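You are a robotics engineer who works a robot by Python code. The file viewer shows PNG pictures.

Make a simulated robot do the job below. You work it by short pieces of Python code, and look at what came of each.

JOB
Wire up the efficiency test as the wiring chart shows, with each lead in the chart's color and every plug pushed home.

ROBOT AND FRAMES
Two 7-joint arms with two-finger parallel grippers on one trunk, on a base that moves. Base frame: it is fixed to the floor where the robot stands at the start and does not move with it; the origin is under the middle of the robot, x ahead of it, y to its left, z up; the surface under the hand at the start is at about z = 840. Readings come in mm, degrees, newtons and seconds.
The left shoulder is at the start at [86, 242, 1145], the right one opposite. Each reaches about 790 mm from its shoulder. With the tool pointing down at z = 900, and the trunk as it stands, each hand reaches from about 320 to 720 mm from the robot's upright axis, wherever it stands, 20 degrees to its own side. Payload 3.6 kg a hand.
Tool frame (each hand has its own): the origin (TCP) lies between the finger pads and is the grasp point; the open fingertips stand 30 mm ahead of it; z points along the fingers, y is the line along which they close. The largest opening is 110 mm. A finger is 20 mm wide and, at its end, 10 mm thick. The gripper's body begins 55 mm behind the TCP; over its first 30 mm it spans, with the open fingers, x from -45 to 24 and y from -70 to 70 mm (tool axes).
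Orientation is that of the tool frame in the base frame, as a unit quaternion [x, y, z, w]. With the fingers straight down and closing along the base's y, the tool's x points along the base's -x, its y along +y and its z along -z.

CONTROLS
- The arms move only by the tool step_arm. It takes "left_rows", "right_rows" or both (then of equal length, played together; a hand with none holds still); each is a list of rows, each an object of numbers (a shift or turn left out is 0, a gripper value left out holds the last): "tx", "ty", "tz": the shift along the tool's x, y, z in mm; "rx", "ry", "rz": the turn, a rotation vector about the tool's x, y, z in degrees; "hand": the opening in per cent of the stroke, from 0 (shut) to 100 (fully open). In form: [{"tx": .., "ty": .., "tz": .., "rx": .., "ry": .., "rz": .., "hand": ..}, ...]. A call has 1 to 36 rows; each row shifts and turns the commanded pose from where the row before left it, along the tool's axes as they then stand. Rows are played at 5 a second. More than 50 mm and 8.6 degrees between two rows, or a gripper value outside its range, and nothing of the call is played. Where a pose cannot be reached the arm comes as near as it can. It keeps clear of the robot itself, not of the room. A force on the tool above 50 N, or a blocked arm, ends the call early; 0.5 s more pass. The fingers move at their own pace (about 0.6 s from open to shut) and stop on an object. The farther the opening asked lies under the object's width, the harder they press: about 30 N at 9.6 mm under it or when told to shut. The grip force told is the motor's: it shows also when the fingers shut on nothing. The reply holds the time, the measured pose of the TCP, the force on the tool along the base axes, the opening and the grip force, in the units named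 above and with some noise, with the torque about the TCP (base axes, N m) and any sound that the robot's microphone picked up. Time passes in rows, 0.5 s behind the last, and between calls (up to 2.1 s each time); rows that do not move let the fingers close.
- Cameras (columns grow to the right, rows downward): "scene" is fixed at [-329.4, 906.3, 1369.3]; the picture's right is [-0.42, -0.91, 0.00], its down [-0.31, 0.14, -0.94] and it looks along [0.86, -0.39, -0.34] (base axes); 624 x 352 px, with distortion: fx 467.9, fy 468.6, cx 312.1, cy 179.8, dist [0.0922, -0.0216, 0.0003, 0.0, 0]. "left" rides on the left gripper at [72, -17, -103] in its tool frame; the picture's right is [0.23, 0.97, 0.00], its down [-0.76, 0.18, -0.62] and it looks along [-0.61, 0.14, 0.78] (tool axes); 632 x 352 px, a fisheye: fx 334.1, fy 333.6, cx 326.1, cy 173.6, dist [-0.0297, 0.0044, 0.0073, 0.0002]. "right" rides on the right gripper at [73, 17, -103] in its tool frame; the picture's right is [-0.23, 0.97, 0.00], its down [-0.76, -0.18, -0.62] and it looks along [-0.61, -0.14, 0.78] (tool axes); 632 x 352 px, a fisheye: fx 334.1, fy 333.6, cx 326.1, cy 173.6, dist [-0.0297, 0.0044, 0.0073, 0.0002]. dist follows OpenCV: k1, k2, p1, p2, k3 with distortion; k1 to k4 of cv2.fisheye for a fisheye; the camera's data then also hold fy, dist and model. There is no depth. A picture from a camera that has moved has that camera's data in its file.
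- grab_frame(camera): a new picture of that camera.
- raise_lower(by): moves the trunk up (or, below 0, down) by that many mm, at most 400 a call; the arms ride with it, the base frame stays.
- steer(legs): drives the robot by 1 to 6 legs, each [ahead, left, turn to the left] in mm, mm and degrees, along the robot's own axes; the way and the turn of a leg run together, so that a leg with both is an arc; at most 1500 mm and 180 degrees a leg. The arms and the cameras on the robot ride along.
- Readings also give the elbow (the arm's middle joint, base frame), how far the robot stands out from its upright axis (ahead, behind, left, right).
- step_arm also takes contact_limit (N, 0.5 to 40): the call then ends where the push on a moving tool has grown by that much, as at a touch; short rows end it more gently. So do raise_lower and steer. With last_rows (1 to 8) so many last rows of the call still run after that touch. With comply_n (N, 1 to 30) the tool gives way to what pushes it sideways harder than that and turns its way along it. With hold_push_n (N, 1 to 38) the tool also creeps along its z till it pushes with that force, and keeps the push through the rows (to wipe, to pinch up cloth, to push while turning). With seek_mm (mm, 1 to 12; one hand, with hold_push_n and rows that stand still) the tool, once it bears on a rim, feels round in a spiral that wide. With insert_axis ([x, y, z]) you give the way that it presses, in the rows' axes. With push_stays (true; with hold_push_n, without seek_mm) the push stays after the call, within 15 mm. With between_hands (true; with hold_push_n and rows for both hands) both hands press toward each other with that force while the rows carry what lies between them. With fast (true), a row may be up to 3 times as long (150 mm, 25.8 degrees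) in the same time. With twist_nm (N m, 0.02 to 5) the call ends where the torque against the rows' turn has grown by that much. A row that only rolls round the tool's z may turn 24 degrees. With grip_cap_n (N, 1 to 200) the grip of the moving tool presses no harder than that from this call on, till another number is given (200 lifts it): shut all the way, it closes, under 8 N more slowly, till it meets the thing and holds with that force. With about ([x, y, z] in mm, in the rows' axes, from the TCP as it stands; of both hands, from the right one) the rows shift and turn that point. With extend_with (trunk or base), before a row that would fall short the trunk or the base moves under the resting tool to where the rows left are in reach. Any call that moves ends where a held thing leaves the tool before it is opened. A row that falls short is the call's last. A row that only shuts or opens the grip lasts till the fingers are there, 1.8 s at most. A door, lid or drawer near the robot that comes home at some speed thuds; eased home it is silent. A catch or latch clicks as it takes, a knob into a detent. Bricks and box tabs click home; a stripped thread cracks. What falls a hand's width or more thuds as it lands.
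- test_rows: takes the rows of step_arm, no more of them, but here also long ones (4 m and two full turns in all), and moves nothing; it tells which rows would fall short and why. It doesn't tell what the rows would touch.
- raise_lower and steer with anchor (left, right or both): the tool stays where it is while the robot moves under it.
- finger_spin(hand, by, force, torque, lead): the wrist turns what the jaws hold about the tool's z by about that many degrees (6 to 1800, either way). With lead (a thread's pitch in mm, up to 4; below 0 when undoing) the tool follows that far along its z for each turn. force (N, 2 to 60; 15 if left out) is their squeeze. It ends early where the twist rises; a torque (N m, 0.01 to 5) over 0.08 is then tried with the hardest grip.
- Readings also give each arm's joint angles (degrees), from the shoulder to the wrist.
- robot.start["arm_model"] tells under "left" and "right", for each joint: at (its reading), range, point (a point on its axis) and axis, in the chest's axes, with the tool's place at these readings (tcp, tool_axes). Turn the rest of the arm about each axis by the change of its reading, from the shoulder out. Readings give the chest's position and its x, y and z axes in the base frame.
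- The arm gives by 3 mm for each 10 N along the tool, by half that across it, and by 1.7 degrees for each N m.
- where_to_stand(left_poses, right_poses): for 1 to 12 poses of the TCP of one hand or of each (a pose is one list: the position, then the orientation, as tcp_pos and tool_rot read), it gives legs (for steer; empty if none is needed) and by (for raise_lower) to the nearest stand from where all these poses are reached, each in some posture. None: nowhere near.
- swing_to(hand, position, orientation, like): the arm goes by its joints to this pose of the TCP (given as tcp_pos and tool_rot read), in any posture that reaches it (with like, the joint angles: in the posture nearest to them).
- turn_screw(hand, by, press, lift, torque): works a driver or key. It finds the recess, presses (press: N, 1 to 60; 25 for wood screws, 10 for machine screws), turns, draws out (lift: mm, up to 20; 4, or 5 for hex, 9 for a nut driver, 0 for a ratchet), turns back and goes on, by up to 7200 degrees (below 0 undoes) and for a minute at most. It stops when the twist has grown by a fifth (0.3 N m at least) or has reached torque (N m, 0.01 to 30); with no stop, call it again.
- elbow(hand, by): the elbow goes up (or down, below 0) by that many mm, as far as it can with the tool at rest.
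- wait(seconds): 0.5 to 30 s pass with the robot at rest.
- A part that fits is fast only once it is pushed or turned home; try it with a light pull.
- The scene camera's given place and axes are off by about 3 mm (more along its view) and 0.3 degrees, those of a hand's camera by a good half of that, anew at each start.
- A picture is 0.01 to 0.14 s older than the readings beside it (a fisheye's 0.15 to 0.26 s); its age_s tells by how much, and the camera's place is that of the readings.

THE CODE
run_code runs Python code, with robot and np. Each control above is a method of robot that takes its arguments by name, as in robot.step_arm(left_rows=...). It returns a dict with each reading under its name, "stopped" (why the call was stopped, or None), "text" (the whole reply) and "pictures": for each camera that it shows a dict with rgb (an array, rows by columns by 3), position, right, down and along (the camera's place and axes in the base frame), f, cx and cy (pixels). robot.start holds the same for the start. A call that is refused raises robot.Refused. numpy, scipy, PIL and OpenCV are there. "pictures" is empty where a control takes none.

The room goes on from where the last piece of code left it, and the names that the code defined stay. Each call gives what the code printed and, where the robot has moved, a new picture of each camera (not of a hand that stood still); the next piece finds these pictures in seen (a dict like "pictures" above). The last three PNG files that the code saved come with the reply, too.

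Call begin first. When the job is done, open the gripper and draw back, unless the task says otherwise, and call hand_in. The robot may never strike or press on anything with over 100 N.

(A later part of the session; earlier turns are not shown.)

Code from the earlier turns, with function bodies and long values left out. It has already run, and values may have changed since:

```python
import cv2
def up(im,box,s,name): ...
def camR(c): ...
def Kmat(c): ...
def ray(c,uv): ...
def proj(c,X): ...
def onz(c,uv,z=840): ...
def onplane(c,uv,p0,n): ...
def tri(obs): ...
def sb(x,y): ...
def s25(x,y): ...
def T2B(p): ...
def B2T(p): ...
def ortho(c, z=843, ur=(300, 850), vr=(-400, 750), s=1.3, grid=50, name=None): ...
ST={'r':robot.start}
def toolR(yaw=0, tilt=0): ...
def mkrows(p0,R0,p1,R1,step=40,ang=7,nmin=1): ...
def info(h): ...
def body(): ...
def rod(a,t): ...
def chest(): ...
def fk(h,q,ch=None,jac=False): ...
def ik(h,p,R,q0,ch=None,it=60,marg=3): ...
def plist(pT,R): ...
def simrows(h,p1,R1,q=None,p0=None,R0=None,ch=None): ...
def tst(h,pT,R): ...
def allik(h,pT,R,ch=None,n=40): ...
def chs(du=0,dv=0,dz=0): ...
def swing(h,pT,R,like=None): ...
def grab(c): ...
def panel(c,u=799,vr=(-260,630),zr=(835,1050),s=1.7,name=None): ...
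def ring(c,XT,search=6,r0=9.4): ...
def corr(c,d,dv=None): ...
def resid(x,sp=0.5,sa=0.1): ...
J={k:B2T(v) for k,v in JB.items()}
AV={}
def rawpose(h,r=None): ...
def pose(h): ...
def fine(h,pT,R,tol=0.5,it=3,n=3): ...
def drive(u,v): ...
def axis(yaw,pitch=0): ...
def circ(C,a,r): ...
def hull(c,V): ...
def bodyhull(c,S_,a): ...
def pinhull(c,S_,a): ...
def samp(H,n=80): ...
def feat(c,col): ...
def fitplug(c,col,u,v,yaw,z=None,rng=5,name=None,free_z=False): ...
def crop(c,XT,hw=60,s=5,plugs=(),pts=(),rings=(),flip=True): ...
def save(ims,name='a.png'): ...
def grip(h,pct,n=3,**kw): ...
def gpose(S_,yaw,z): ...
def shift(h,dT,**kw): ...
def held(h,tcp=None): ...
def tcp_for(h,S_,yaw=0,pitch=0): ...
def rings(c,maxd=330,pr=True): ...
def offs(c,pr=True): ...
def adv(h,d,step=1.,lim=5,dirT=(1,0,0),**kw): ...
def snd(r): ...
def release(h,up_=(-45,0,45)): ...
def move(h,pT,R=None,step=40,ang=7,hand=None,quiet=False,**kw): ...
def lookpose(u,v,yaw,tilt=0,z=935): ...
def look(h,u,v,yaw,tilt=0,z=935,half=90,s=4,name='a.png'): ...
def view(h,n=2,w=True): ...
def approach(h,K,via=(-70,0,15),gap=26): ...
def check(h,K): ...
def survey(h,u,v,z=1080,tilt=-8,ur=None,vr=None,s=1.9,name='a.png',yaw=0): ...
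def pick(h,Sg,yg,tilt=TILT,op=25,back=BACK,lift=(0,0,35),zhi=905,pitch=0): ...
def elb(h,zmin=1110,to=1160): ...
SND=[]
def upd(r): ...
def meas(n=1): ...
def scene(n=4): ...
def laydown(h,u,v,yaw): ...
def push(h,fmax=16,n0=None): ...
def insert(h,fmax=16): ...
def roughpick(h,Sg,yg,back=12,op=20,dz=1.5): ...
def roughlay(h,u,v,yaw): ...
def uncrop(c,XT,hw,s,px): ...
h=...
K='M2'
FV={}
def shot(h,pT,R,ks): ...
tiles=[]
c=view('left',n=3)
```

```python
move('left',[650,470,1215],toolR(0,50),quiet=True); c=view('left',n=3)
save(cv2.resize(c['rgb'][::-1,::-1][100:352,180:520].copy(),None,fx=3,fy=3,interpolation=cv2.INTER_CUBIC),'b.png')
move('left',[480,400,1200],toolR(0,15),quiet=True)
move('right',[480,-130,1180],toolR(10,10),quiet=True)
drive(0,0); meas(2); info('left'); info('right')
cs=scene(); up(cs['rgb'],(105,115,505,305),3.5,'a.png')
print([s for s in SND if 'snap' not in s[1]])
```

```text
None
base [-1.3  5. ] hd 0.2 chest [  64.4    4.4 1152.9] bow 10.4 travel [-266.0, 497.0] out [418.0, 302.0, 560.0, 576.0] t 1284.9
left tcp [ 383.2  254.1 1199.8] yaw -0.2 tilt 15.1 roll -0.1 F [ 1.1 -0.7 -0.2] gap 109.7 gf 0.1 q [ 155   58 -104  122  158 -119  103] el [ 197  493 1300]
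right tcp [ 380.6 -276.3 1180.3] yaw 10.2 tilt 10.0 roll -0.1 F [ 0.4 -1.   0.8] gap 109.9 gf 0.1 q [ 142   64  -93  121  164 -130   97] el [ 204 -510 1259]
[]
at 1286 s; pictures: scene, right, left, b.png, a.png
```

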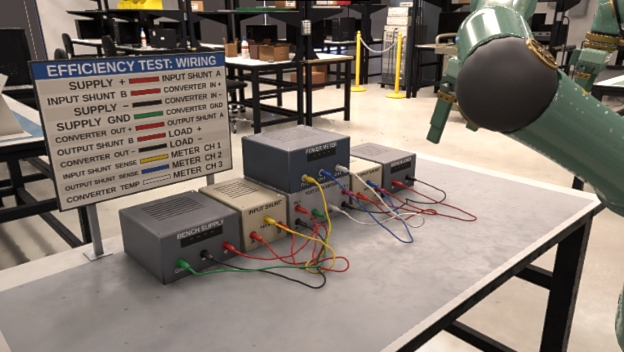

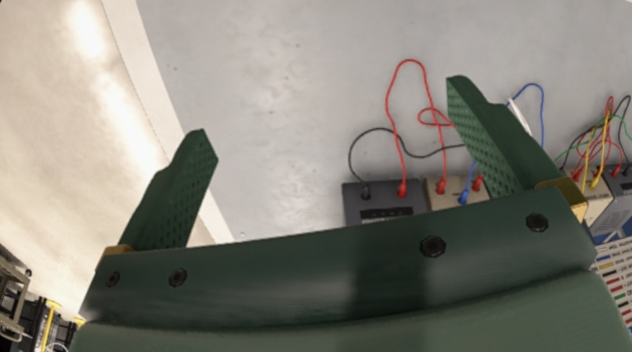

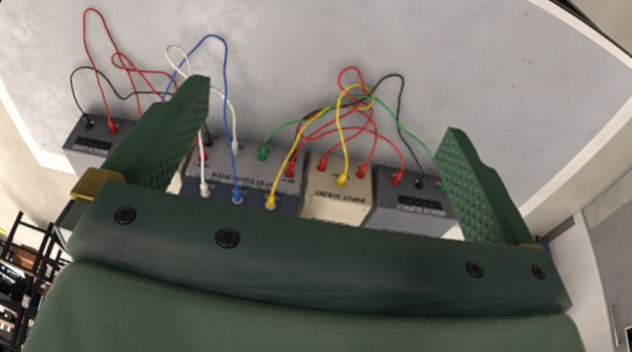

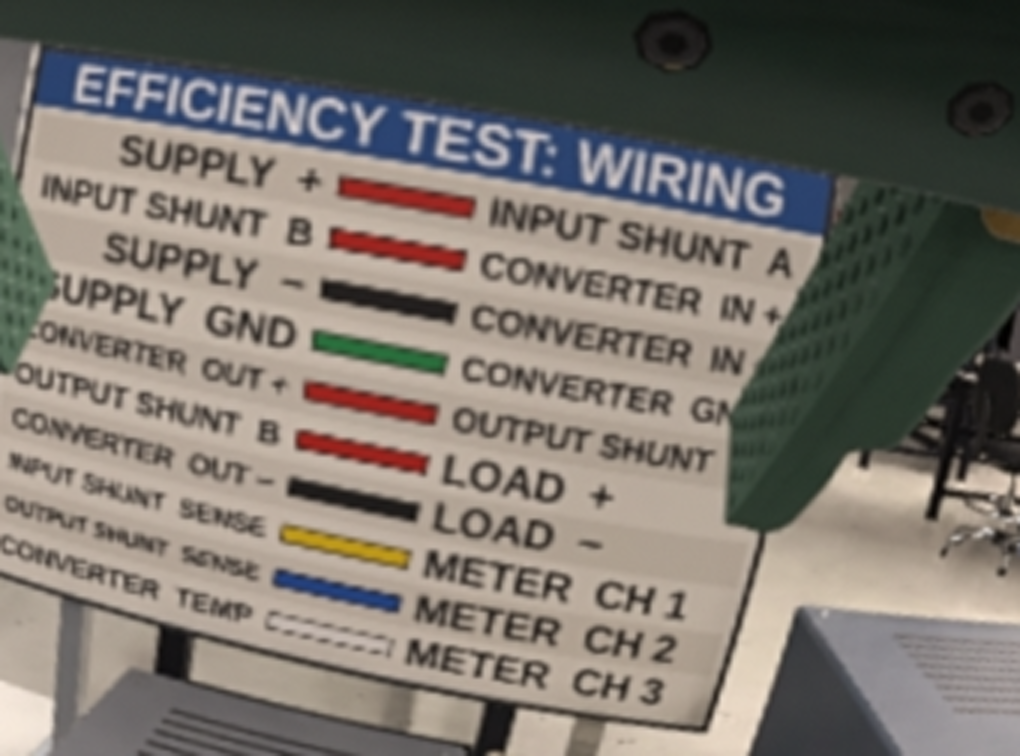

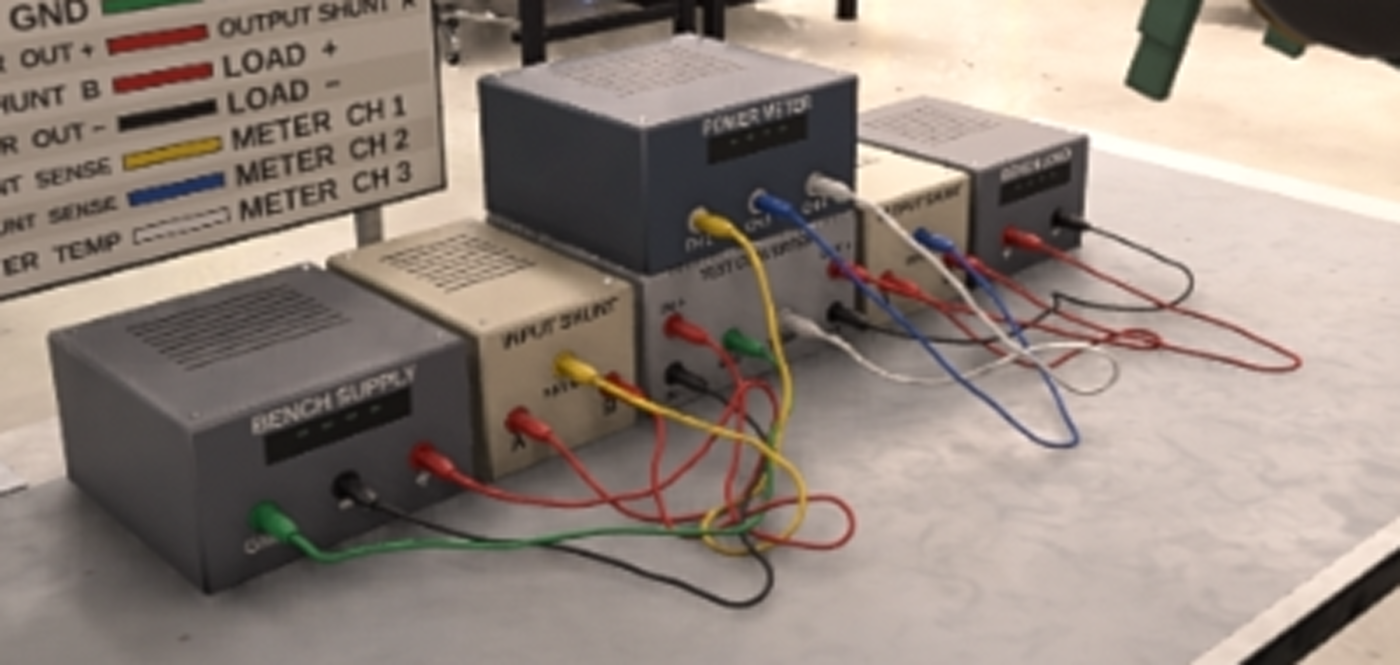

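Request:
hand_in()

```text
Handed in.
```

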